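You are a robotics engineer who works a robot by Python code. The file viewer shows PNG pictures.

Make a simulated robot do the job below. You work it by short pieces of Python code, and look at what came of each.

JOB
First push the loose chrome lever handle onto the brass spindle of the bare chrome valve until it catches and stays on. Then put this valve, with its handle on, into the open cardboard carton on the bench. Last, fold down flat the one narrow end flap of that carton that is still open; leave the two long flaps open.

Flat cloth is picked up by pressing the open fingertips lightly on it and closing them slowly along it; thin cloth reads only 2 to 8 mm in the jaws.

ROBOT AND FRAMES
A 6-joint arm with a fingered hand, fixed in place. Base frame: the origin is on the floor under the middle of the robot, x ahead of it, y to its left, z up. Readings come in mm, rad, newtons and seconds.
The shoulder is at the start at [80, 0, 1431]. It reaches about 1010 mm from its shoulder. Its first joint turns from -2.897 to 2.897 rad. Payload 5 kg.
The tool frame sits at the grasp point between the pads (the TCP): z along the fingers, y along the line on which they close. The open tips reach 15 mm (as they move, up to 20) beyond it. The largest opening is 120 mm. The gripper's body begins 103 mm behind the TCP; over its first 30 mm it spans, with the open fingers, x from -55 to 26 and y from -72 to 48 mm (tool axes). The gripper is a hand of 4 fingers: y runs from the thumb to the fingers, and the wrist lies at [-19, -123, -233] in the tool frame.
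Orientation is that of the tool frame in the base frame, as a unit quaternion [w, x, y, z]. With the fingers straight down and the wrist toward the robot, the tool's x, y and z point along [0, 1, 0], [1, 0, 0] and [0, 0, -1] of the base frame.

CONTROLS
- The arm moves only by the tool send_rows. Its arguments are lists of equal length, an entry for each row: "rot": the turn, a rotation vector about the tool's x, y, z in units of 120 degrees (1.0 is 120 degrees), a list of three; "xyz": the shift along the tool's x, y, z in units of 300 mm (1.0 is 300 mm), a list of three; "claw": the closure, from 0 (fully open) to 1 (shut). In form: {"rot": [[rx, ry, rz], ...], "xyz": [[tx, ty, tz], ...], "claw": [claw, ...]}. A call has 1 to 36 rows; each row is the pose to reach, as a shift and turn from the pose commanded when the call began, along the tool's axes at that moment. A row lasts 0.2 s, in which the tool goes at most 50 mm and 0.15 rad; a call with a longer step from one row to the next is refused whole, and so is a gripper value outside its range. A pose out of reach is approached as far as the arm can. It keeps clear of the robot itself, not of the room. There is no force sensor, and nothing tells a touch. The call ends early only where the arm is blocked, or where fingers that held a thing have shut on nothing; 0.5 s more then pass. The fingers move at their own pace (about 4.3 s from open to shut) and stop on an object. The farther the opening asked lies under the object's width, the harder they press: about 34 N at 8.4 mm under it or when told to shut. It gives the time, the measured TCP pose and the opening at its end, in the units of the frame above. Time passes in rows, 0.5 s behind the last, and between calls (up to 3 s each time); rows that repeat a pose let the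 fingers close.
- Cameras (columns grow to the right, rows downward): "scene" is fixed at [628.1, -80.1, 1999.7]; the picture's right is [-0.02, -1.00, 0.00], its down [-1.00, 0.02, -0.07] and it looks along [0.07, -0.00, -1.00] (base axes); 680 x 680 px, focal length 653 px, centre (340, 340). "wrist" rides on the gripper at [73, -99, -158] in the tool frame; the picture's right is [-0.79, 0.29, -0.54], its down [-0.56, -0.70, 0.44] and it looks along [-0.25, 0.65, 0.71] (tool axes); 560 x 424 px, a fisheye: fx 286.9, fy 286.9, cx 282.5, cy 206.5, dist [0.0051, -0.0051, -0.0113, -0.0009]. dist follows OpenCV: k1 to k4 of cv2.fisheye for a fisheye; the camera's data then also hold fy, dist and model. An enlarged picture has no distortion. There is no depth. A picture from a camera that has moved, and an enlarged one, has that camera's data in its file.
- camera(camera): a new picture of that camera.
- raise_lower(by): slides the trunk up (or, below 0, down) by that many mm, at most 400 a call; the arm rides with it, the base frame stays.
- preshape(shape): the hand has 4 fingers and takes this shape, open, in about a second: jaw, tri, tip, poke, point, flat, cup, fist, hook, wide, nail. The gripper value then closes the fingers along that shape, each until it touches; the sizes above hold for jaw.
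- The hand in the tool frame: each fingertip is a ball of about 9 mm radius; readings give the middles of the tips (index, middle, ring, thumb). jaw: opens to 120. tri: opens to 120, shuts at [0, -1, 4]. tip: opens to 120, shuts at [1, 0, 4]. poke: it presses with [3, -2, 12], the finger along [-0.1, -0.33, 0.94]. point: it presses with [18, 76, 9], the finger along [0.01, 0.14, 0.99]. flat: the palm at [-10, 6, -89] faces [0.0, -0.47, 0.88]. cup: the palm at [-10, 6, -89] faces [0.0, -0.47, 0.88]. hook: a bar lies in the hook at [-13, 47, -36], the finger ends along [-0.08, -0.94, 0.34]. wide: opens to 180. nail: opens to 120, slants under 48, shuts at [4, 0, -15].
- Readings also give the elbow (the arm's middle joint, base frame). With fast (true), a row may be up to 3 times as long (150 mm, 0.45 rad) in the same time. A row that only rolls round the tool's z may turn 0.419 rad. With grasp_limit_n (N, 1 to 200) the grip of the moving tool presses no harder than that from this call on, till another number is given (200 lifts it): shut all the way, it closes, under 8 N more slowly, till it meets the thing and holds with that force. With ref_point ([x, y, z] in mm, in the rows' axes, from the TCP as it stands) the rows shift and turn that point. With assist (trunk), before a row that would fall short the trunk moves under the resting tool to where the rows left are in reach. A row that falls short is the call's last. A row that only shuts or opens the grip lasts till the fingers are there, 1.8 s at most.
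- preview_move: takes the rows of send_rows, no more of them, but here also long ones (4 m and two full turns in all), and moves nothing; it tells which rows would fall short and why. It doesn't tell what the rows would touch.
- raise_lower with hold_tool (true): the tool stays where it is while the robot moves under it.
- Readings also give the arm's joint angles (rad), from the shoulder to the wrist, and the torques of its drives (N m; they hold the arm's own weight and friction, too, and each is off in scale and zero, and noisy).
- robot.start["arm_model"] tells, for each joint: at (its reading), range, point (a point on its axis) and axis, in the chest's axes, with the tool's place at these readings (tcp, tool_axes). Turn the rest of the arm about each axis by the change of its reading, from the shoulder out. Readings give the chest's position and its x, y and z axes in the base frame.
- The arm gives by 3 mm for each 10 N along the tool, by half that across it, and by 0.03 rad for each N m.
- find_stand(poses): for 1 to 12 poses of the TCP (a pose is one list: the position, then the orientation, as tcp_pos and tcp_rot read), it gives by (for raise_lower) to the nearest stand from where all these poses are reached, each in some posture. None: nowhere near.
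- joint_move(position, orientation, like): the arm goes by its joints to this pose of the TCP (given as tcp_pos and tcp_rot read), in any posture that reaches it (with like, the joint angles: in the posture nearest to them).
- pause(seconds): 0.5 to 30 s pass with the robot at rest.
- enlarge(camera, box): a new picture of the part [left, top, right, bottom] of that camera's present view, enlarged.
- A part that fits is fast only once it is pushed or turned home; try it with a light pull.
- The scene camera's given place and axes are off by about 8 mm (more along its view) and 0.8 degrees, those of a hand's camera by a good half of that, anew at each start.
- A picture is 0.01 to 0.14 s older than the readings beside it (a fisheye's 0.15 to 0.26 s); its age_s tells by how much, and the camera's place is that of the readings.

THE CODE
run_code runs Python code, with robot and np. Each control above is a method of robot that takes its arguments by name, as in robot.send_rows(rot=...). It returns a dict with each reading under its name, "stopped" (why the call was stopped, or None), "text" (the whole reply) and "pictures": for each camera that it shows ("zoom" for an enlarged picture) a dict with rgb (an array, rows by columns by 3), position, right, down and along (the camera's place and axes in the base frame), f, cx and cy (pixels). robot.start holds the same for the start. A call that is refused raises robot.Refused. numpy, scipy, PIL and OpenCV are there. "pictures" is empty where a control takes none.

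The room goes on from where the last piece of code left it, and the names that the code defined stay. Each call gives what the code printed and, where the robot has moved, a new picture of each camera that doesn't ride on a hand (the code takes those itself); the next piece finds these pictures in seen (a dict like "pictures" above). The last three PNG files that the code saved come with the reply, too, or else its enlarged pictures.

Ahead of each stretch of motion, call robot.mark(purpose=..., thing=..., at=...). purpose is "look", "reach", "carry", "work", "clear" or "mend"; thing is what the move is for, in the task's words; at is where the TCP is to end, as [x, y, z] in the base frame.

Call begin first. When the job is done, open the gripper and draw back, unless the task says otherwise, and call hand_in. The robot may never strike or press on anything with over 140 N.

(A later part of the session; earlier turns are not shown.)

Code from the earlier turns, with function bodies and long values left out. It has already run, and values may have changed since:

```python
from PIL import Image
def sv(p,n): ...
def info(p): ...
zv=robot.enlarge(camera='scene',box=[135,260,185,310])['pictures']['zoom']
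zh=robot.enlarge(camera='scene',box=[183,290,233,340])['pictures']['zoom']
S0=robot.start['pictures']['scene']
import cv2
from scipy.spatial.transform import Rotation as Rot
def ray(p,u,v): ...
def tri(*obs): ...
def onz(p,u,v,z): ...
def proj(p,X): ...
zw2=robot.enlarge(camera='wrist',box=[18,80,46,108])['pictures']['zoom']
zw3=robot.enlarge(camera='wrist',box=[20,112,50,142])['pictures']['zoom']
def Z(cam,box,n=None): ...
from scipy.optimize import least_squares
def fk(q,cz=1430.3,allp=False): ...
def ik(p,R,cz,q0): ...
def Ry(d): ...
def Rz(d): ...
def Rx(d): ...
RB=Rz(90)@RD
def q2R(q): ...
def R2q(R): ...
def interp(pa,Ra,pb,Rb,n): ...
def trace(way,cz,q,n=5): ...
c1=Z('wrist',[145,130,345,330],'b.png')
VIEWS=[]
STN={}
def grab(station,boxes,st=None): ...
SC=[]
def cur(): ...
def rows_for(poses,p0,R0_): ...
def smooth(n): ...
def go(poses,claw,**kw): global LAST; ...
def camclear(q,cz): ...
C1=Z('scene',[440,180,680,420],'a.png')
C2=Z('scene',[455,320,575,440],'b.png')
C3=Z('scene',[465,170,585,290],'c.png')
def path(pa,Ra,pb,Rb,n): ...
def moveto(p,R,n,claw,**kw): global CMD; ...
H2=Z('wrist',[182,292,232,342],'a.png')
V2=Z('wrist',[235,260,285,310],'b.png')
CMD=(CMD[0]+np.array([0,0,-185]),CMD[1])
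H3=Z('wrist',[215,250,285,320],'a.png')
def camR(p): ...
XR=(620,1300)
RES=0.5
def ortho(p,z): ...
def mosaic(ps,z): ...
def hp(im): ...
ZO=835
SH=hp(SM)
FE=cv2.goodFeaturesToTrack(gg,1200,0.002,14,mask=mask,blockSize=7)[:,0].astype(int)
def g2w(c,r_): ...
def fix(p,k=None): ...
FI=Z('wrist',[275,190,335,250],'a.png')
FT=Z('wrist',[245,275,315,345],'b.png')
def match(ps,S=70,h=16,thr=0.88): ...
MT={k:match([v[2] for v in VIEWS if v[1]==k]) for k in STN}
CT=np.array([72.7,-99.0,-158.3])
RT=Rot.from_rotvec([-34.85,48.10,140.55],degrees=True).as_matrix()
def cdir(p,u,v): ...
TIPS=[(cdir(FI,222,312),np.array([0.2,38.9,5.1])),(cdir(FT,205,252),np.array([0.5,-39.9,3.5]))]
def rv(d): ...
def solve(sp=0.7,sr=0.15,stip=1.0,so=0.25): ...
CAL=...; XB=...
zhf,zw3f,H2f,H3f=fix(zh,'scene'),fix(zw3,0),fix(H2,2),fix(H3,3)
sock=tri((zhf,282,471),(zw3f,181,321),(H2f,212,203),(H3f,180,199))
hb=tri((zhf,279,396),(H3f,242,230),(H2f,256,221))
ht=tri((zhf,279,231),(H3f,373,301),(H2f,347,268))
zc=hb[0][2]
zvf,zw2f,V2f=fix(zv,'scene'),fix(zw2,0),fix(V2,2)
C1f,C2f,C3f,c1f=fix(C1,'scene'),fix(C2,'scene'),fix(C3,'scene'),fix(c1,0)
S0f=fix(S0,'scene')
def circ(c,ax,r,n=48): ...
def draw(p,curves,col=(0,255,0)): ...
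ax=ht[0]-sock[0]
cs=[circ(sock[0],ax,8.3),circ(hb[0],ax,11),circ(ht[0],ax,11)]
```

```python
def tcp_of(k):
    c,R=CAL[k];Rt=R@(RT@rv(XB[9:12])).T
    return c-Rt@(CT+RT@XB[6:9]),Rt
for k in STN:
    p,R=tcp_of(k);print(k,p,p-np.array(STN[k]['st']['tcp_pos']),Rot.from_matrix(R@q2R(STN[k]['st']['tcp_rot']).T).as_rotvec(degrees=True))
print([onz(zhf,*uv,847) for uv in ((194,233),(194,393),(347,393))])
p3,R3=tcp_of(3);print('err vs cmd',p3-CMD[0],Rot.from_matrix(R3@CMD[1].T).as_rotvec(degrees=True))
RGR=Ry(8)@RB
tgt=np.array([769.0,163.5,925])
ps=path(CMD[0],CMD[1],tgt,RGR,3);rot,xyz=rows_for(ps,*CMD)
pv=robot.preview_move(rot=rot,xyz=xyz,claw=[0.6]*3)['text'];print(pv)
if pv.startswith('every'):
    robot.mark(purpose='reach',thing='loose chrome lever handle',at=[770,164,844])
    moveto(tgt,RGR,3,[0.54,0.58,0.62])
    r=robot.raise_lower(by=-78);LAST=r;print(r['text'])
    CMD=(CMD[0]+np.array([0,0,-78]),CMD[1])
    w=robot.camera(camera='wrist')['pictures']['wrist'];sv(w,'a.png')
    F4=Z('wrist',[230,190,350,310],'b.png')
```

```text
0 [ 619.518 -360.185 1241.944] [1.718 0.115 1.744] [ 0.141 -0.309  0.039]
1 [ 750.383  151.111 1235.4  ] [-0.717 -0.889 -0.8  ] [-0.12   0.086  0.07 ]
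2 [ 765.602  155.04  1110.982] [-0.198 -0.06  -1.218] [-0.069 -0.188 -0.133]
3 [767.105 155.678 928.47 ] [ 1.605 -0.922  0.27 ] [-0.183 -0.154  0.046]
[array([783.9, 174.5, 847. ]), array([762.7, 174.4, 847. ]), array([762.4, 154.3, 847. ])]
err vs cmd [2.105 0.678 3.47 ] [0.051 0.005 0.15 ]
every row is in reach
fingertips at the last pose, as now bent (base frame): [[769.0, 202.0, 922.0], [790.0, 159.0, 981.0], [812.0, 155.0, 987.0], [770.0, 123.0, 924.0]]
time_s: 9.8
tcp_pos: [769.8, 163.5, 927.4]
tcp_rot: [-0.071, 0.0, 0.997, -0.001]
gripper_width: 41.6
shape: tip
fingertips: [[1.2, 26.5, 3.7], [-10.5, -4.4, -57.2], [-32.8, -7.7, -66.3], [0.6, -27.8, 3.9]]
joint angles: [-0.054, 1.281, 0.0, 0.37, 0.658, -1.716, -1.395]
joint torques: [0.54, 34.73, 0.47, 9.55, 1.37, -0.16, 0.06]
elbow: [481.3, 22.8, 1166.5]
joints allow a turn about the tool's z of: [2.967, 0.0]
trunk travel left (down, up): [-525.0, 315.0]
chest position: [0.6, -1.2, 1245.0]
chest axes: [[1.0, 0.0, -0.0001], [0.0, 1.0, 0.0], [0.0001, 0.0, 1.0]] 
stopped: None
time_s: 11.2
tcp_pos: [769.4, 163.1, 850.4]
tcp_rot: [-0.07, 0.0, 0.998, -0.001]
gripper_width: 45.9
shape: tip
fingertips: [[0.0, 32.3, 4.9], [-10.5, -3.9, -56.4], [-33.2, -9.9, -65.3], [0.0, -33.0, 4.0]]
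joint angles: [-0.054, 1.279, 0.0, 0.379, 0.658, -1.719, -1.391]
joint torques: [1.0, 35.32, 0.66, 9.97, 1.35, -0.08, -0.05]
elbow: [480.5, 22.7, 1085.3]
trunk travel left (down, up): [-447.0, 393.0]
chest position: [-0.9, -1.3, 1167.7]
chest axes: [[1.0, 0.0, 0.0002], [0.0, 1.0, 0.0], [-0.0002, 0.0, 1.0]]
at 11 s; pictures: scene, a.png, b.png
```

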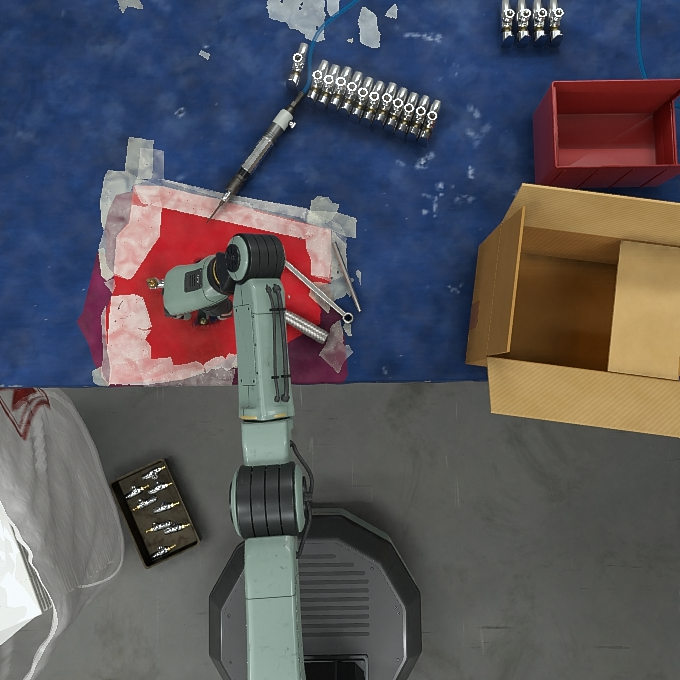

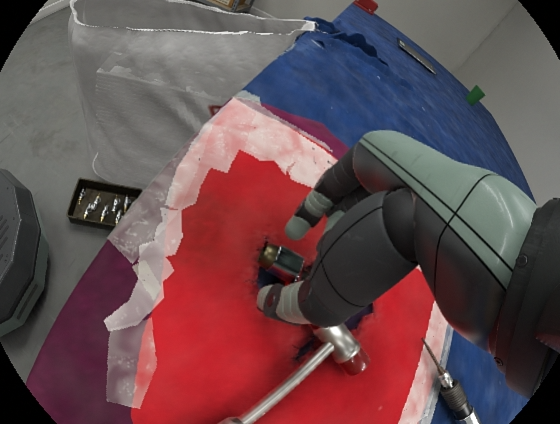

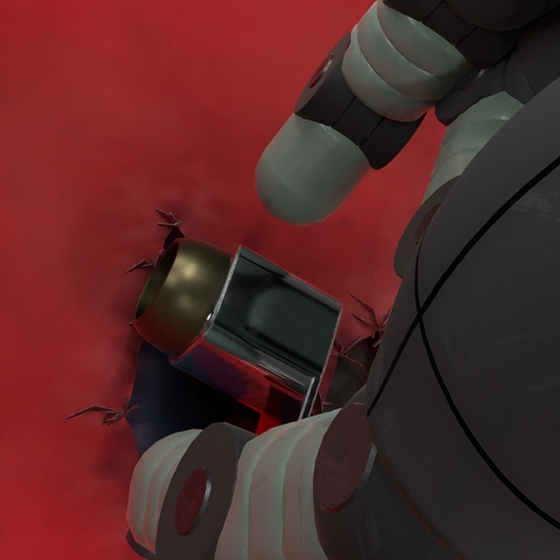

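```python
grab(4,[[170,90,340,260],[90,220,280,410],[230,190,350,310],[260,290,460,420]],LAST)
MT[4]=match([v[2] for v in VIEWS if v[1]==4])
TIPS+=[(cdir(F4,299,182),np.array([0,32.3,4.9]))]
XB,CAL,XP=solve()
p4,R4=tcp_of(4);print(p4,Rot.from_matrix(R4@RB.T).as_rotvec(degrees=True))
for t in LAST['fingertips']: print(p4+R4@np.array(t))
m=np.hypot(XP[:,0]-780,XP[:,1]-160)<80;ZT=np.median(XP[m,2]);print('mat',ZT)
def refix():
    global zhf,zw3f,H2f,H3f,zvf,zw2f,V2f,SP,FL
    zhf,zw3f,H2f,H3f=fix(zh,'scene'),fix(zw3,0),fix(H2,2),fix(H3,3)
    zvf,zw2f,V2f=fix(zv,'scene'),fix(zw2,0),fix(V2,2)
    SP=tri((zvf,181,278),(zw2f,215,159),(V2f,354,206));print('spindle',SP);SP=SP[0]
    FL=tri((zvf,239,311),(zw2f,251,239),(V2f,301,241));print('flange',FL);FL=FL[0]
refix()
print('socket',tri((zhf,282,471),(zw3f,181,321),(H2f,212,203),(H3f,180,199),(fix(F4,4),157,282)))
print([onz(zhf,*uv,ZT+20) for uv in ((194,233),(194,393),(347,393))])
```

```text
87 73
scene [ 1.964  4.054  9.126  0.308  0.122 -0.42 ] [1.965 1.414 1.675 0.1   0.072 0.131]
wrist [ -5.188   0.542 -16.058  -0.155   0.166  -0.602] [0.578 0.606 1.266 0.086 0.09  0.115]
z 827.7169292654937 1.7435971123568994 tips [-0.041  0.026 -0.042 -0.099 -0.874  0.321  0.491  0.416 -0.118]
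0 [-0.261 -0.016 -0.463  0.141 -0.414  0.152] 0.122
1 [ 0.321 -0.045 -0.496 -0.141  0.137 -0.047] 0.098
2 [-1.467  0.208 -0.118 -0.061 -0.296 -0.102] 0.091
3 [ 0.839 -0.484  1.031 -0.127 -0.101  0.049] 0.09
4 [ 0.542  0.282  0.028 -0.153 -0.013 -0.01 ] 0.1
[770.727 162.779 849.295] [-0.238  8.032  0.093]
[769.981 195.057 844.313]
[789.012 159.132 903.69 ]
[812.744 153.2   909.355]
[770.231 129.762 845.467]
mat 828.1489437767843
spindle (array([822.2, 244.7, 907.1]), [0.4, 0.3, 0.4])
flange (array([822.1, 244.9, 881.4]), [0.5, 0.4, 0.4])
socket (array([752.6, 163.8, 840.3]), [0.3, 0.4, 0.1, 0.4, 0.5])
[array([783.5, 174.1, 848.1]), array([762.4, 174. , 848.1]), array([762.1, 153.9, 848.1])]
at 11 s; pictures: 099_zoom.png, 100_zoom.png, 101_zoom.png
```

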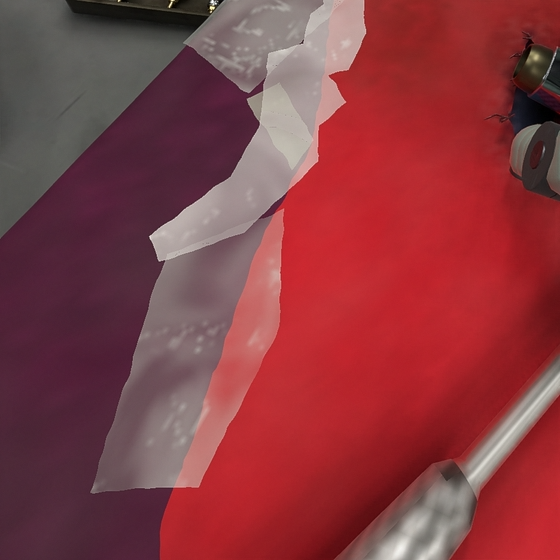

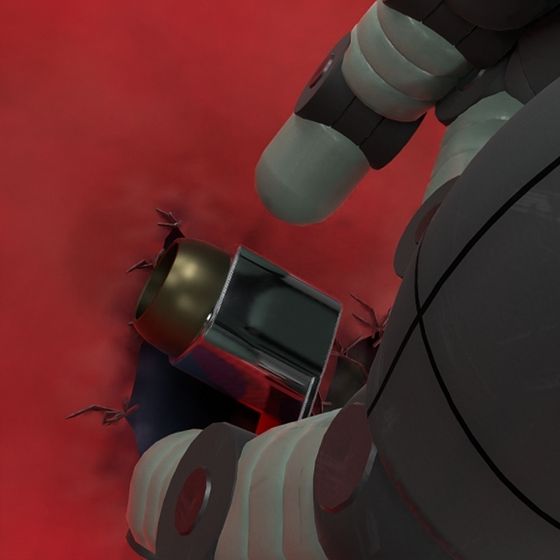

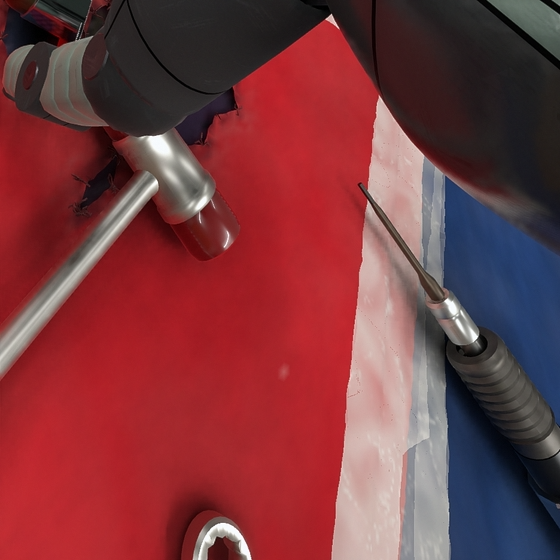

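```python
tg=(CMD[0]+np.array([-0.3,1.0,-4.0]),CMD[1])
r=go([((CMD[0]+tg[0])/2,tg[1]),tg,tg],[0.66,0.71,1.0],frm=CMD);CMD=tg
F5=Z('wrist',[240,210,330,300],'a.png')
```

```text
time_s: 13.2
tcp_pos: [770.0, 164.5, 852.2]
tcp_rot: [-0.068, 0.0, 0.998, 0.001]
gripper_width: 18.6
shape: tip
fingertips: [[1.4, 13.2, 3.1], [-11.1, -4.6, -63.9], [-33.1, -6.6, -73.5], [1.2, -7.4, 0.1]]
joint angles: [-0.056, 1.288, 0.0, 0.36, 0.66, -1.709, -1.398]
joint torques: [0.22, 26.11, 0.55, 6.33, -0.05, 0.53, -0.28]
elbow: [480.5, 21.0, 1091.6]
joints allow a turn about the tool's z of: [2.967, 0.0]
trunk travel left (down, up): [-447.0, 393.0]
chest position: [-0.3, -0.2, 1167.8]
chest axes: [[1.0, -0.0001, 0.0012], [0.0001, 1.0, 0.0004], [-0.0012, -0.0004, 1.0]] 
stopped: None
at 13 s; pictures: scene, a.png
```

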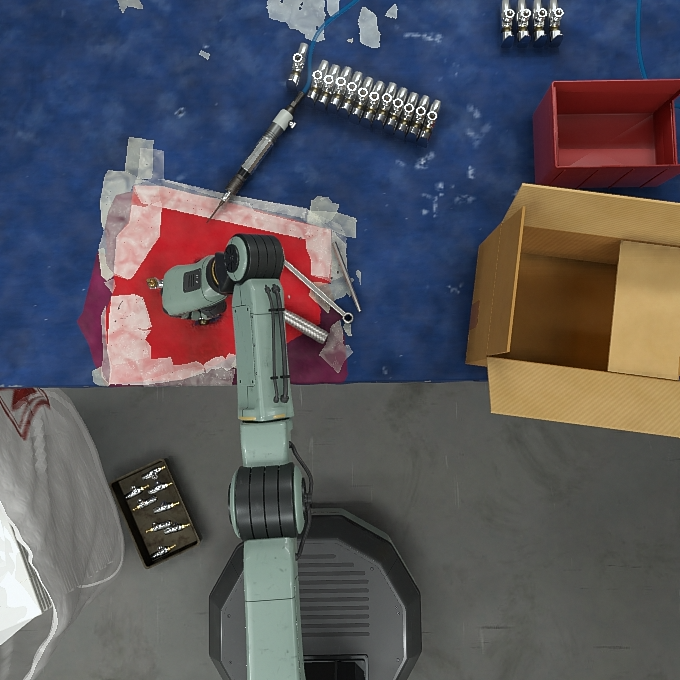

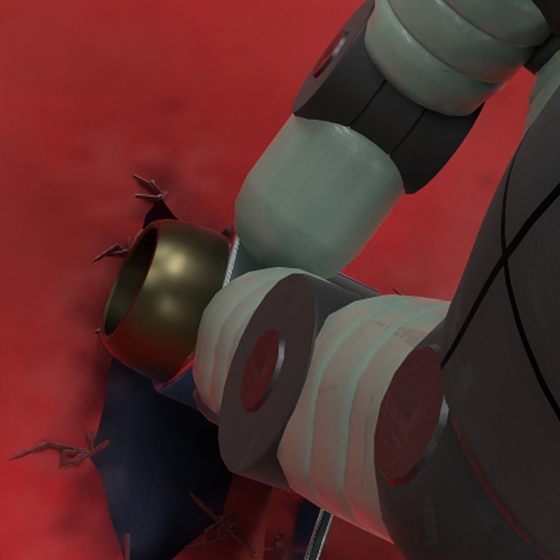

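```python
grab(5,[[170,90,340,260],[90,220,280,410],[230,190,350,310],[260,290,460,420]],LAST)
MT[5]=match([v[2] for v in VIEWS if v[1]==5])
XB,CAL,XP=solve()
p5,R5=tcp_of(5);print(p5,Rot.from_matrix(R5@RB.T).as_rotvec(degrees=True))
tp=[p5+R5@np.array(t) for t in LAST['fingertips']];print(tp)
refix()
S5=Z('scene',[180,290,230,340])
F5b=Z('wrist',[252,228,312,288])
def box(x0,x1,y0,y1,z0,z1):
    return [[(x,y0,z0),(x,y1,z0),(x,y1,z1),(x,y0,z1),(x,y0,z0)] for x in (x0,x1)]+[[(x0,y,z),(x1,y,z)] for y in (y0,y1) for z in (z0,z1)]
def ball(p,c,r): return circ(c,np.array(c)-p['position'],r)
ims=[]
for p in (fix(F5b,5),fix(S5,'scene')):
    ims.append(cv2.resize(draw(p,box(762.3,783.5,154,174,829,849)+[circ([752.6,163.8,840],[1,0,0],8.3),ball(p,tp[0],9),ball(p,tp[3],9)]),(680,680)))
Image.fromarray(np.hstack(ims)).save('a.png');sv(F5b,'b.png');sv(S5,'c.png')
```

```text
89 77
scene [ 2.555  4.311  9.493  0.276  0.143 -0.441] [1.938 1.408 1.612 0.098 0.07  0.129]
wrist [ -4.973   0.523 -15.906  -0.176   0.129  -0.632] [0.566 0.594 1.224 0.081 0.087 0.112]
z 827.2253760362458 1.583249029052547 tips [-0.028 -0.03   0.014 -0.147 -0.996  0.348  0.498  0.355 -0.063]
0 [-0.351 -0.102 -0.491  0.134 -0.444  0.146] 0.123
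1 [ 0.25  -0.069 -0.525 -0.12   0.163 -0.043] 0.099
2 [-1.602  0.119 -0.238 -0.041 -0.276 -0.115] 0.099
3 [ 0.621 -0.693  0.755 -0.096 -0.086  0.036] 0.072
4 [ 0.352  0.112 -0.21  -0.139  0.01  -0.021] 0.088
5 [ 0.695  0.573  0.69  -0.121 -0.096  0.046] 0.099
[770.673 164.334 851.37 ] [-0.107  7.606  0.072]
[array([768.857, 177.526, 848.459]), array([790.139, 159.87 , 913.247]), array([813.219, 157.914, 919.854]), array([769.48 , 156.932, 851.443])]
spindle (array([822.1, 244.8, 906.6]), [0.4, 0.3, 0.4])
flange (array([822.1, 245. , 880.9]), [0.5, 0.4, 0.4])
at 13 s; pictures: a.png, b.png, c.png
```

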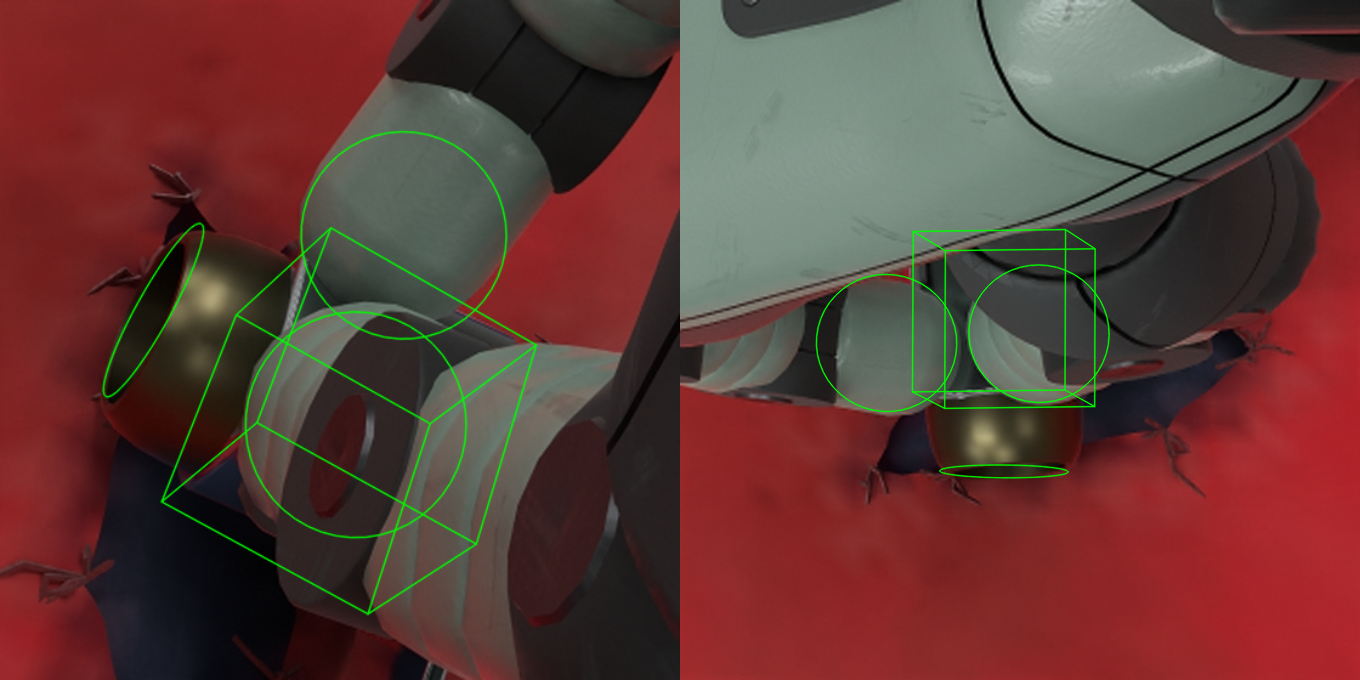

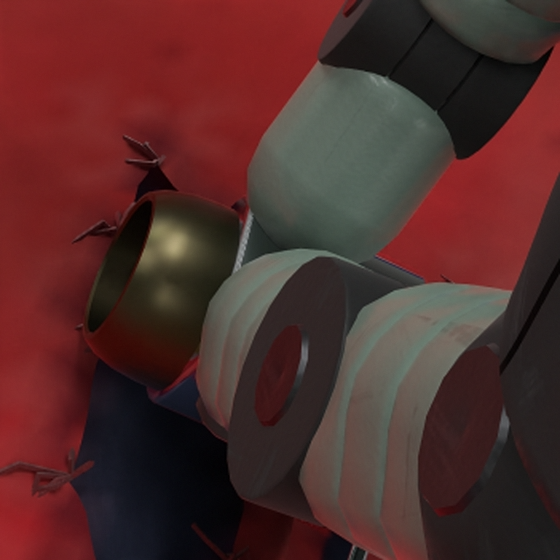

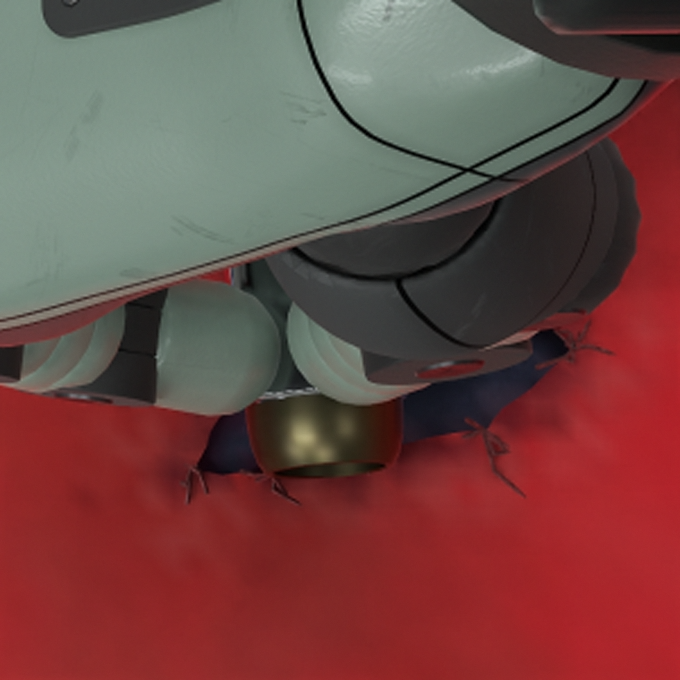

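```python
robot.mark(purpose='mend',thing='loose chrome lever handle',at=[770,164,841])
tg=(CMD[0]+np.array([0,0,-5.0]),CMD[1])
up=(CMD[0]+np.array([0,0,4.0]),CMD[1])
r=go([up,up,CMD,tg],[0.9,0.66,0.66,0.66],frm=CMD,grasp_limit_n=10);CMD=tg
F6=Z('wrist',[240,210,330,300],'a.png');S6=Z('scene',[180,290,230,340],'b.png')
```

```text
time_s: 15.5
tcp_pos: [769.2, 163.7, 842.2]
tcp_rot: [-0.069, 0.0, 0.998, -0.002]
gripper_width: 40.9
shape: tip
fingertips: [[0.0, 30.2, 4.6], [-11.5, -5.4, -56.0], [-32.4, -7.9, -66.3], [0.9, -29.8, 3.2]]
joint angles: [-0.056, 1.271, 0.0, 0.368, 0.656, -1.705, -1.4]
joint torques: [0.33, 32.89, 0.59, 9.06, 0.97, -0.12, -0.09]
elbow: [480.6, 21.6, 1083.6]
joints allow a turn about the tool's z of: [2.967, 0.0]
trunk travel left (down, up): [-447.0, 393.0]
chest position: [0.5, -0.8, 1166.7]
chest axes: [[1.0, 0.0, 0.0002], [0.0, 1.0, 0.0], [-0.0002, 0.0, 1.0]] 
stopped: None
at 16 s; pictures: scene, a.png, b.png
```

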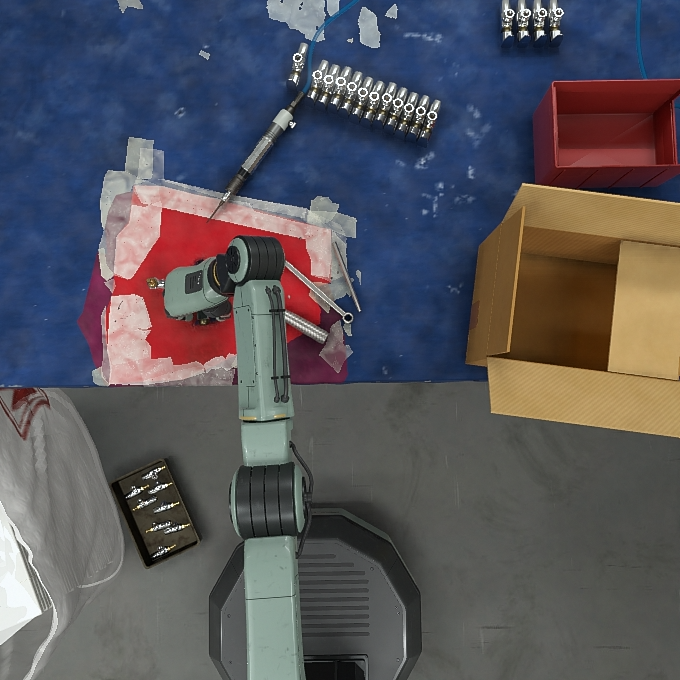

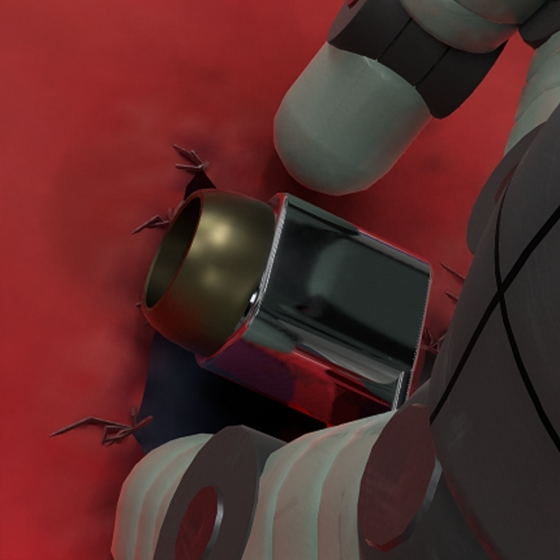

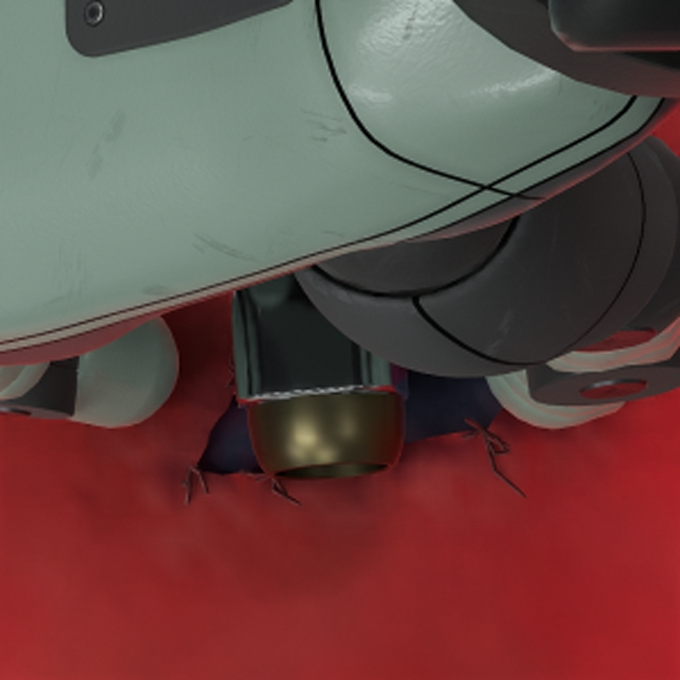

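```python
robot.mark(purpose='reach',thing='loose chrome lever handle',at=[770,164,842])
tg=(CMD[0]+np.array([0.8,0,0.8]),CMD[1])
r=go([tg]*4,[0.73,0.79,0.85,1.0],frm=CMD,grasp_limit_n=10);CMD=tg
F7=Z('wrist',[240,210,330,300],'a.png');S7=Z('scene',[180,290,230,340],'b.png')
```

```text
time_s: 18.0
tcp_pos: [770.3, 163.5, 841.3]
tcp_rot: [-0.069, 0.0, 0.998, -0.001]
gripper_width: 22.0
shape: tip
fingertips: [[0.5, 19.4, 4.0], [-11.1, -3.6, -65.1], [-32.2, -7.5, -73.8], [-0.2, -16.4, 3.2]]
joint angles: [-0.056, 1.295, 0.0, 0.316, 0.654, -1.682, -1.419]
joint torques: [0.66, 34.17, 0.61, 9.55, 1.41, -0.03, -0.08]
elbow: [480.3, 22.6, 1093.4]
joints allow a turn about the tool's z of: [2.967, 0.0]
trunk travel left (down, up): [-447.0, 393.0]
chest position: [0.8, -0.8, 1166.6]
chest axes: [[1.0, 0.0, -0.0001], [0.0, 1.0, 0.0], [0.0001, 0.0, 1.0]] 
stopped: None
at 18 s; pictures: scene, a.png, b.png
```

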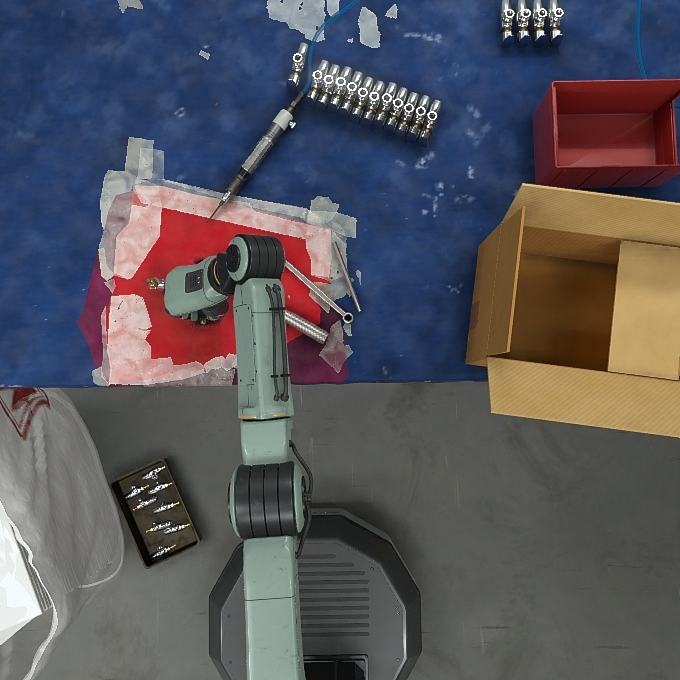

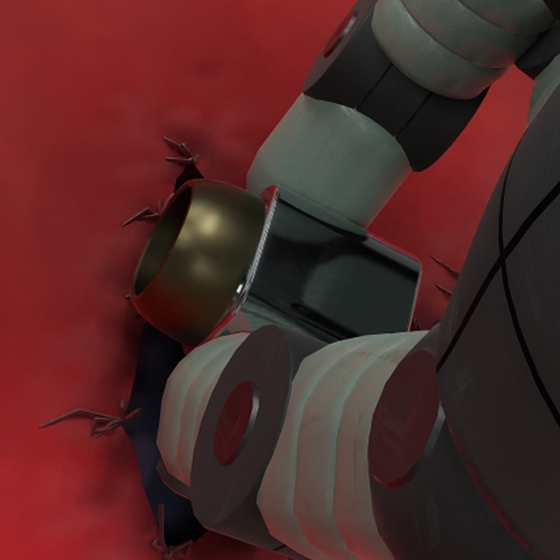

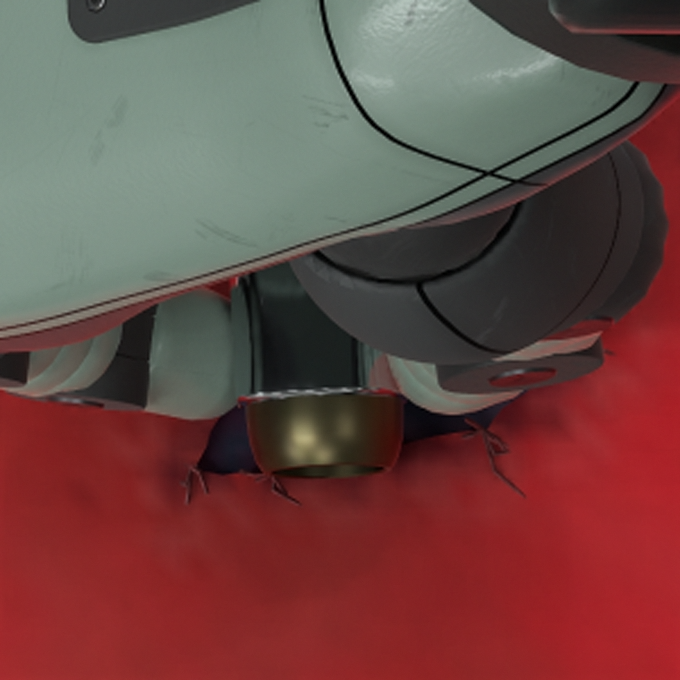

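```python
grab(7,[[170,90,340,260],[90,220,280,410],[230,190,350,310],[260,290,460,420]],LAST)
def bez(P,s):
    P=[np.array(p,float) for p in P]
    while len(P)>1: P=[a+(b-a)*s for a,b in zip(P[:-1],P[1:])]
    return P[0]
ps=[]
for s in smooth(18):
    a=np.clip((s-0.03)/0.92,0,1)
    ps.append((bez([CMD[0],[762,164,925],[785,190,985],[819.5,243.7,941]],s),Ry(8-90*a)@RB))
q=np.array(LAST['joint angles'])
for p,R in ps:
    q,e=ik(p,R,1167,q);print(np.round(p),q,round(e,1),camclear(q,1167),np.round(fk(q,1167,True)[2][3]))
rot,xyz=rows_for(ps,*CMD)
pv=robot.preview_move(rot=rot,xyz=xyz,claw=[1]*len(ps))['text'];print(pv)
if pv.startswith('every'):
    robot.mark(purpose='carry',thing='chrome lever handle to the brass spindle',at=[820,244,924])
    r=go(ps,1.0,frm=CMD);CMD=ps[-1]
    w=robot.camera(camera='wrist')['pictures']['wrist'];sv(w,'a.png')
    F8=Z('wrist',[190,180,320,310],'b.png');S8=Z('scene',[125,255,185,315],'c.png')
```

```text
[769. 165. 847.] [-0.056  1.253  0.     0.426  0.662 -1.731 -1.377] 0.0 57.7 [ 478.   22. 1077.]
[768. 165. 857.] [-0.058  1.145  0.     0.697  0.67  -1.805 -1.317] 0.0 49.3 [ 466.   22. 1034.]
[768. 165. 869.] [-0.06   1.076  0.     0.887  0.671 -1.835 -1.291] 0.0 45.9 [ 456.   23. 1008.]
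[768. 167. 881.] [-0.064  1.019  0.     1.048  0.667 -1.845 -1.282] 0.0 44.9 [446.  24. 987.]
[769. 168. 894.] [-0.069  0.97   0.     1.19   0.657 -1.838 -1.286] 0.0 45.6 [437.  25. 969.]
[770. 171. 906.] [-0.075  0.925  0.     1.317  0.643 -1.817 -1.302] 0.0 47.9 [427.  26. 953.]
[772. 174. 919.] [-0.084  0.881  0.     1.43   0.625 -1.782 -1.328] 0.0 51.9 [417.  28. 938.]
[775. 179. 929.] [-0.094  0.837  0.     1.529  0.604 -1.731 -1.364] 0.0 57.6 [407.  31. 923.]
[779. 184. 939.] [-0.106  0.792  0.     1.612  0.581 -1.666 -1.409] 0.0 64.9 [395.  34. 909.]
[783. 190. 946.] [-0.12   0.745  0.     1.681  0.559 -1.586 -1.461] 0.0 73.7 [382.  37. 894.]
[787. 196. 952.] [-0.135  0.697  0.     1.732  0.54  -1.491 -1.521] 0.0 83.4 [368.  39. 880.]
[792. 203. 955.] [-0.151  0.65   0.     1.767  0.526 -1.383 -1.586] 0.0 93.3 [354.  42. 866.]
[797. 211. 956.] [-0.168  0.604  0.     1.784  0.519 -1.267 -1.657] 0.0 102.6 [339.  44. 854.]
[803. 218. 955.] [-0.184  0.562  0.     1.784  0.522 -1.146 -1.733] 0.0 110.4 [325.  46. 843.]
[808. 226. 953.] [-0.199  0.526  0.     1.771  0.537 -1.026 -1.813] 0.0 116.1 [313.  47. 834.]
[812. 232. 949.] [-0.213  0.497  0.     1.747  0.563 -0.913 -1.898] 0.0 119.5 [303.  48. 828.]
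[816. 239. 945.] [-0.223  0.488  0.     1.72   0.581 -0.849 -1.946] 0.0 120.5 [299.  50. 826.]
[820. 244. 941.] [-0.232  0.492  0.     1.699  0.579 -0.831 -1.951] 0.0 120.6 [300.  52. 827.]
every row is in reach
fingertips at the last pose, as now bent (base frame): [[824.0, 262.0, 942.0], [758.0, 239.0, 963.0], [752.0, 236.0, 986.0], [823.0, 227.0, 943.0]]
time_s: 22.1
tcp_pos: [820.5, 243.9, 941.9]
tcp_rot: [0.655, 0.001, 0.755, -0.002]
gripper_width: 22.2
shape: tip
fingertips: [[0.5, 19.4, 4.0], [-11.0, -3.2, -69.3], [-33.1, -5.8, -77.9], [0.6, -15.9, 3.0]]
joint angles: [-0.232, 0.494, 0.0, 1.702, 0.567, -0.834, -1.941]
joint torques: [0.68, 24.81, 0.6, 10.98, 0.82, 2.08, -0.09]
elbow: [302.2, 53.5, 827.1]
joints allow a turn about the tool's z of: [0.873, -1.92]
trunk travel left (down, up): [-447.0, 393.0]
chest position: [0.9, -0.6, 1166.6]
chest axes: [[1.0, 0.0, -0.0002], [0.0, 1.0, -0.0002], [0.0002, 0.0002, 1.0]] 
stopped: None
at 22 s; pictures: scene, a.png, b.png, c.png
```

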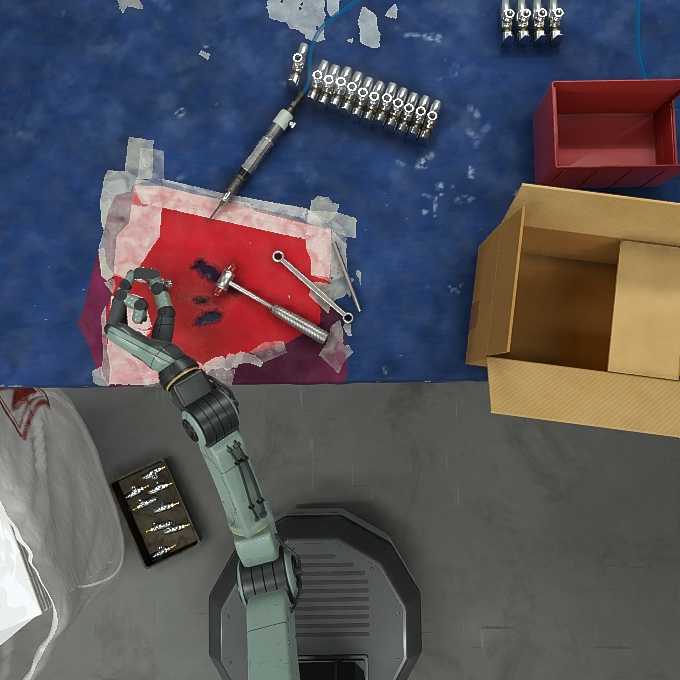

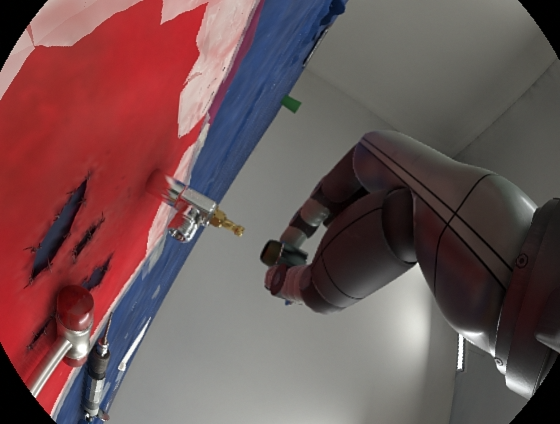

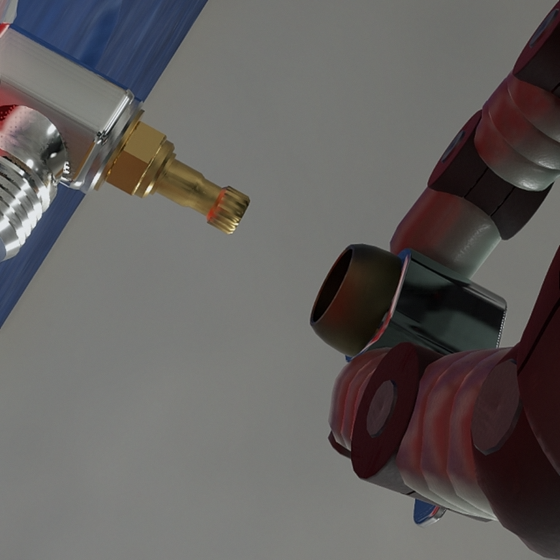

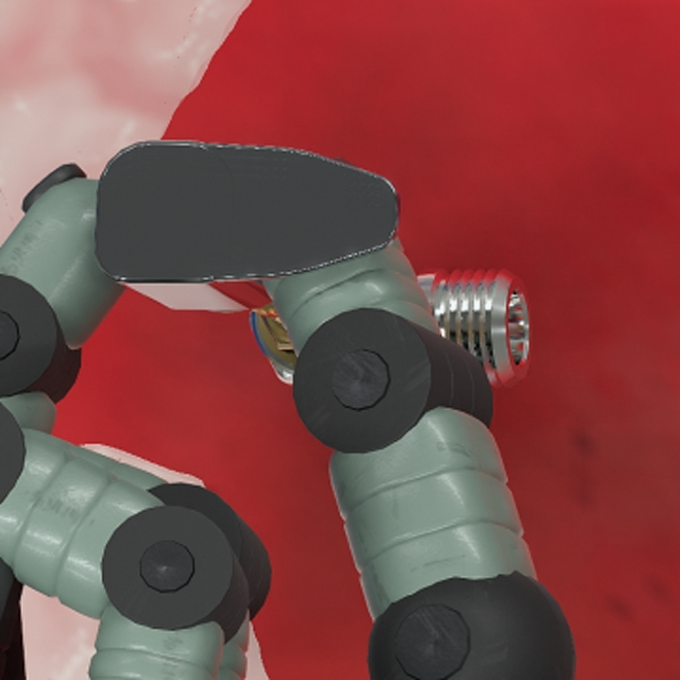

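```python
grab(8,[[0,150,160,330],[60,0,260,200],[0,0,160,160]],LAST)
H8=Z('wrist',[254,224,314,284],'a.png');V8=Z('wrist',[140,155,250,265],'b.png');V8b=Z('wrist',[200,195,250,245],'c.png')
print(info(H8))
MT[7]=match([v[2] for v in VIEWS if v[1]==7])
try:
    MT[8]=match([v[2] for v in VIEWS if v[1]==8],thr=0.8)
except Exception as e: print('no match',e)
f=fix(V8b);print(proj(f,SP),proj(f,FL))
```

```text
{'position': [652.7, 144.8, 891.8], 'right': [-0.4234, 0.2911, 0.858], 'down': [0.5144, -0.7023, 0.4921], 'along': [0.7457, 0.6497, 0.1477], 'f': 2089.1, 'cx': 268.8, 'cy': -73.9, 'age_s': 0.169}
82 69
49 39
[452.917 404.831] [226.379 276.728]
at 22 s; pictures: a.png, b.png, c.png
```

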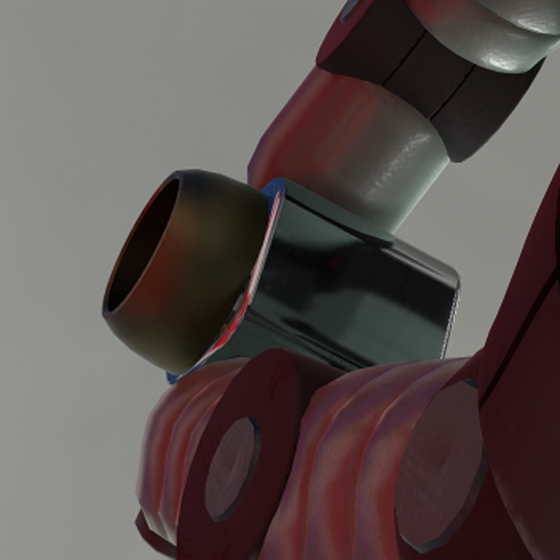

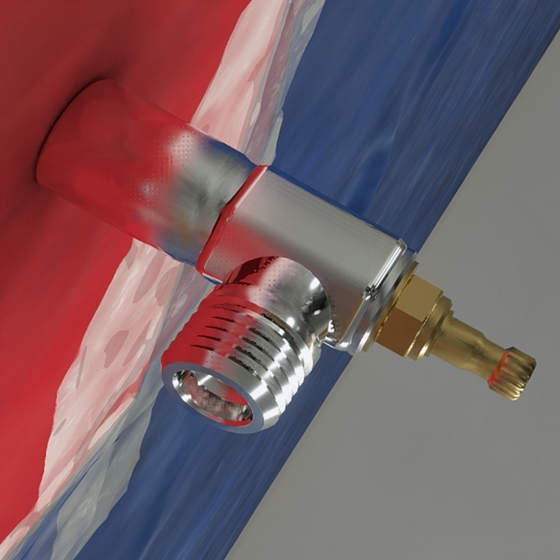

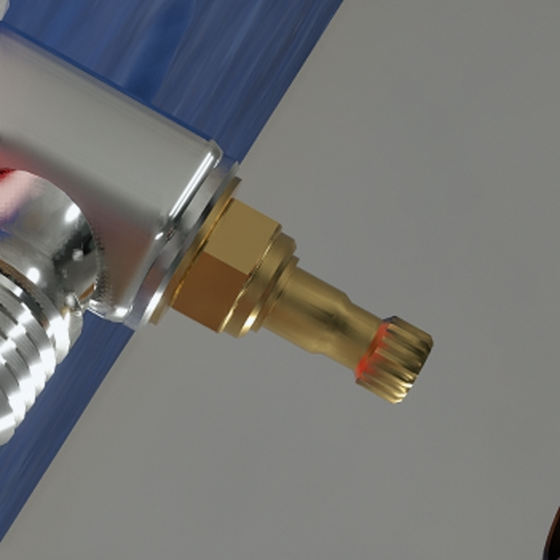

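```python
ZO=828
SM,SMm=mosaic(SC,ZO);SH=hp(SM);gg=cv2.cvtColor(SM,cv2.COLOR_RGB2GRAY)
mask=cv2.erode(SMm.astype('uint8'),np.ones((61,61),'uint8'));mask[int((XR[1]-660)/RES):]=0
FE=cv2.goodFeaturesToTrack(gg,1200,0.002,14,mask=mask,blockSize=7)[:,0].astype(int)
def match2(k,**kw):
    ps=[fix(v[2],k) for v in VIEWS if v[1]==k];m=match(ps,**kw)
    f=STN[k]['full'];Rw=camR(f);Rf=camR(ps[0])
    return [(i,f['position']+Rw@Rf.T@(x-ps[0]['position'])) for i,x in m]
MT={k:match2(k,thr=0.8 if k==8 else 0.88) for k in STN}
MAN={'spindle':[('scene',zv,181,278),(0,zw2,215,159),(2,V2,354,206),(8,V8b,417,371)],
     'flange':[('scene',zv,239,311),(0,zw2,251,239),(2,V2,301,241),(8,V8b,197,252)],
     'outlet':[('scene',zv,487,326),(0,zw2,373,342),(2,V2,231,374),(8,V8,214,399)]}
def solve(sp=0.7,sr=0.15,stip=1.0,so=0.25):
    ks=list(MT);Rs0=camR(S0);ps0=S0['position']
    ids=sorted({i for k in ks for i,_ in MT[k]});im={i:j for j,i in enumerate(ids)}
    DS=(np.array([g2w(*FE[i]) for i in ids])-ps0)@Rs0;DS/=np.linalg.norm(DS,axis=1)[:,None]
    D={'scene':(np.arange(len(ids)),DS)}
    for k in ks:
        f=STN[k]['full'];Rw=camR(f);B=(np.array([x for _,x in MT[k]])-f['position'])@Rw
        D[k]=(np.array([im[i] for i,_ in MT[k]]),B/np.linalg.norm(B,axis=1)[:,None],Rw,f['position'])
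    def unpack(x):
        o={'scene':(ps0+x[0:3],Rs0@rv(x[3:6]))}
        for j,k in enumerate(ks):
            e=x[13+6*j:19+6*j];Rw,pw=D[k][2:]
            o[k]=(pw+Rw@x[6:9]+e[:3],rv(e[3:])@Rw@rv(x[9:12]))
        return o
    def pts(o,x):
        n=len(ids);A=np.zeros((n,3,3));b=np.zeros((n,3));wz=(so/1.0)**2
        A[:,2,2]=wz;b[:,2]=wz*(ZO+x[12]);Ms={}
        for k in D:
            d=D[k][1]@o[k][1].T;M=np.eye(3)-d[:,:,None]*d[:,None,:];Ms[k]=M
            A[D[k][0]]+=M;b[D[k][0]]+=M@o[k][0]
        X=np.linalg.solve(A,b[...,None])[...,0]
        return X,{k:np.einsum('nij,nj->ni',Ms[k],X[D[k][0]]-o[k][0]) for k in D}
    def man(o):
        out={}
        for nm,obs in MAN.items():
            Ms=[np.eye(3)-np.outer(*[o[k][1]@cdir(p,u,v)]*2) for k,p,u,v in obs];cs=[o[k][0] for k,*_ in obs]
            X=np.linalg.solve(sum(Ms),sum(M@c for M,c in zip(Ms,cs)));out[nm]=(X,np.concatenate([M@(X-c) for M,c in zip(Ms,cs)]))
        return out
    def rob(r): return np.sign(r)*np.sqrt(np.log1p(r*r))
    def f(x):
        o=unpack(x);X,rs=pts(o,x);r=[x[0:3]/np.array([6,6,16]),x[3:6]/0.6,x[6:9]/np.array([3.5,3.5,9]),x[9:12]/0.35,rob((X[:,2]-ZO-x[12])/1.0)]
        for j,k in enumerate(ks):
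            e=x[13+6*j:19+6*j];r+=[e[:3]/sp,e[3:]/sr]
        r+=[rob(v.ravel()/so) for v in rs.values()]+[v[1]/0.15 for v in man(o).values()]
        c=CT+RT@x[6:9];R=RT@rv(x[9:12])
        r+=[np.cross(t-c,R@d)/stip for d,t in TIPS]
        return np.concatenate(r)
    x0=np.zeros(13+6*len(ks));x0[:len(XB)]=XB;x0[12]=0
    s=least_squares(f,x0,max_nfev=40);x=s.x;o=unpack(x)
    sd=np.sqrt(np.diag(np.linalg.inv(s.jac.T@s.jac)))
    print('scene',x[:6],sd[:6]);print('wrist',x[6:12],sd[6:12]);print('z',ZO+x[12],sd[12],'tips',s.fun[-3*len(TIPS):]*stip)
    X,rs=pts(o,x)
    for j,k in enumerate(ks): print(k,x[13+6*j:19+6*j],np.median(np.linalg.norm(rs[k],axis=1)).round(3))
    for nm,v in man(o).items(): print(nm,v[0],np.linalg.norm(v[1].reshape(-1,3),axis=1))
    return x,o,X,{k:v[0] for k,v in man(o).items()}
XB,CAL,XP,MP=solve()
p8,R8=tcp_of(8);print(p8,Rot.from_matrix(R8@CMD[1].T).as_rotvec(degrees=True),CAL[8][0])
S8f,H8f=fix(S8,'scene'),fix(H8,8)
print('lever tip',tri((S8f,399,208),(fix(F8,8),429,523)))
```

```text
345 289
172 170
204 192
166 136
88 80
95 83
88 76
51 38
scene [-0.54   4.347  8.853  0.484  0.13  -0.51 ] [1.591 1.288 1.345 0.082 0.064 0.085]
wrist [ -4.973   1.722 -13.642  -0.119   0.117  -0.721] [0.42  0.418 0.562 0.066 0.067 0.079]
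z 823.6706865640444 0.6072466700192631 tips [ 0.665 -0.114  0.409 -0.107 -1.185  0.448  1.143  0.259  0.316]
0 [-0.548  0.355 -0.36   0.171 -0.484  0.112] 0.12
1 [-0.67  -0.334 -0.398 -0.122  0.155 -0.04 ] 0.089
2 [-1.648  0.25   0.174 -0.105 -0.285 -0.126] 0.087
3 [ 0.745 -0.831  0.402 -0.127 -0.08   0.025] 0.056
4 [ 0.583  0.097 -0.611 -0.201 -0.006 -0.035] 0.042
5 [ 1.067  0.488  0.213 -0.167 -0.066  0.034] 0.049
7 [ 0.295  0.571 -0.07  -0.12  -0.058  0.015] 0.047
8 [ 0.185 -0.655  0.632 -0.021 -0.019  0.157] 0.123
spindle [823.429 246.229 903.281] [0.183 0.255 0.331 0.073]
flange [823.1   245.764 878.58 ] [0.551 0.417 0.268 0.19 ]
outlet [823.606 217.997 864.678] [0.313 0.294 0.204 0.174]
[820.069 242.848 941.882] [-0.068  0.134 -0.13 ] [645.703 132.626 886.999]
lever tip (array([825.6, 212.1, 955.8]), [0.4, 0.4])
at 22 s; pictures: none, as the robot has not moved
```

```python
H8b=Z('wrist',[255,234,291,270]);im=np.asarray(H8b['rgb']).astype(float)
Image.fromarray((255*(im/255)**0.5).astype('uint8')).resize((1120,1120),Image.BICUBIC).save('a.png')
def rsq(h,w=10.6,r=5.0):
    out=[]
    for k,(sx,sy) in enumerate(((1,1),(-1,1),(-1,-1),(1,-1))):
        for a in np.linspace(0,np.pi/2,8)+k*np.pi/2: out.append([sx*(w-r)+r*np.cos(a),sy*(w-r)+r*np.sin(a),h])
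    return np.array(out+out[:1])
def hmodel(S,R):
    cs=[np.array(circ([0,0,0],[0,0,1],8.6)),rsq(10),rsq(31.3),np.array([[0,0,31.3],[0,-33,31.3]]),np.array([[0,0,31.3],[0,0,-25]])]
    return [c@R.T+S for c in cs]
for z_ in (955,956): print([onz(S8f,*uv,z_) for uv in ((166.5,211.5),(97,220),(170,142),(170,281),(399,208))])
top=onz(S8f,166.5,211.5,956)
o,d=ray(H8f,141,244.5);t=(top[:2]-o[:2])@d[:2]/(d[:2]@d[:2]);S=o+t*d;print('socket',S,'top',top)
cs=hmodel(S,np.eye(3))
Image.fromarray(np.hstack([cv2.resize(draw(p,cs),(760,760)) for p in (H8f,S8f)])).save('b.png')
Image.fromarray(draw(fix(F8,8),cs+[[MP['spindle']+[0,0,-80],MP['spindle']]])).save('c.png')
```

```text
[array([825.8, 245.4, 955. ]), array([824.6, 255.3, 955. ]), array([835.9, 245. , 955. ]), array([815.6, 244.7, 955. ]), array([825.9, 212. , 955. ])]
[array([825.6, 245.1, 956. ]), array([824.4, 255. , 956. ]), array([835.7, 244.7, 956. ]), array([815.5, 244.4, 956. ]), array([825.7, 211.7, 956. ])]
socket [825.98  244.488 924.202] top [825.6 245.1 956. ]
at 22 s; pictures: a.png, b.png, c.png
```

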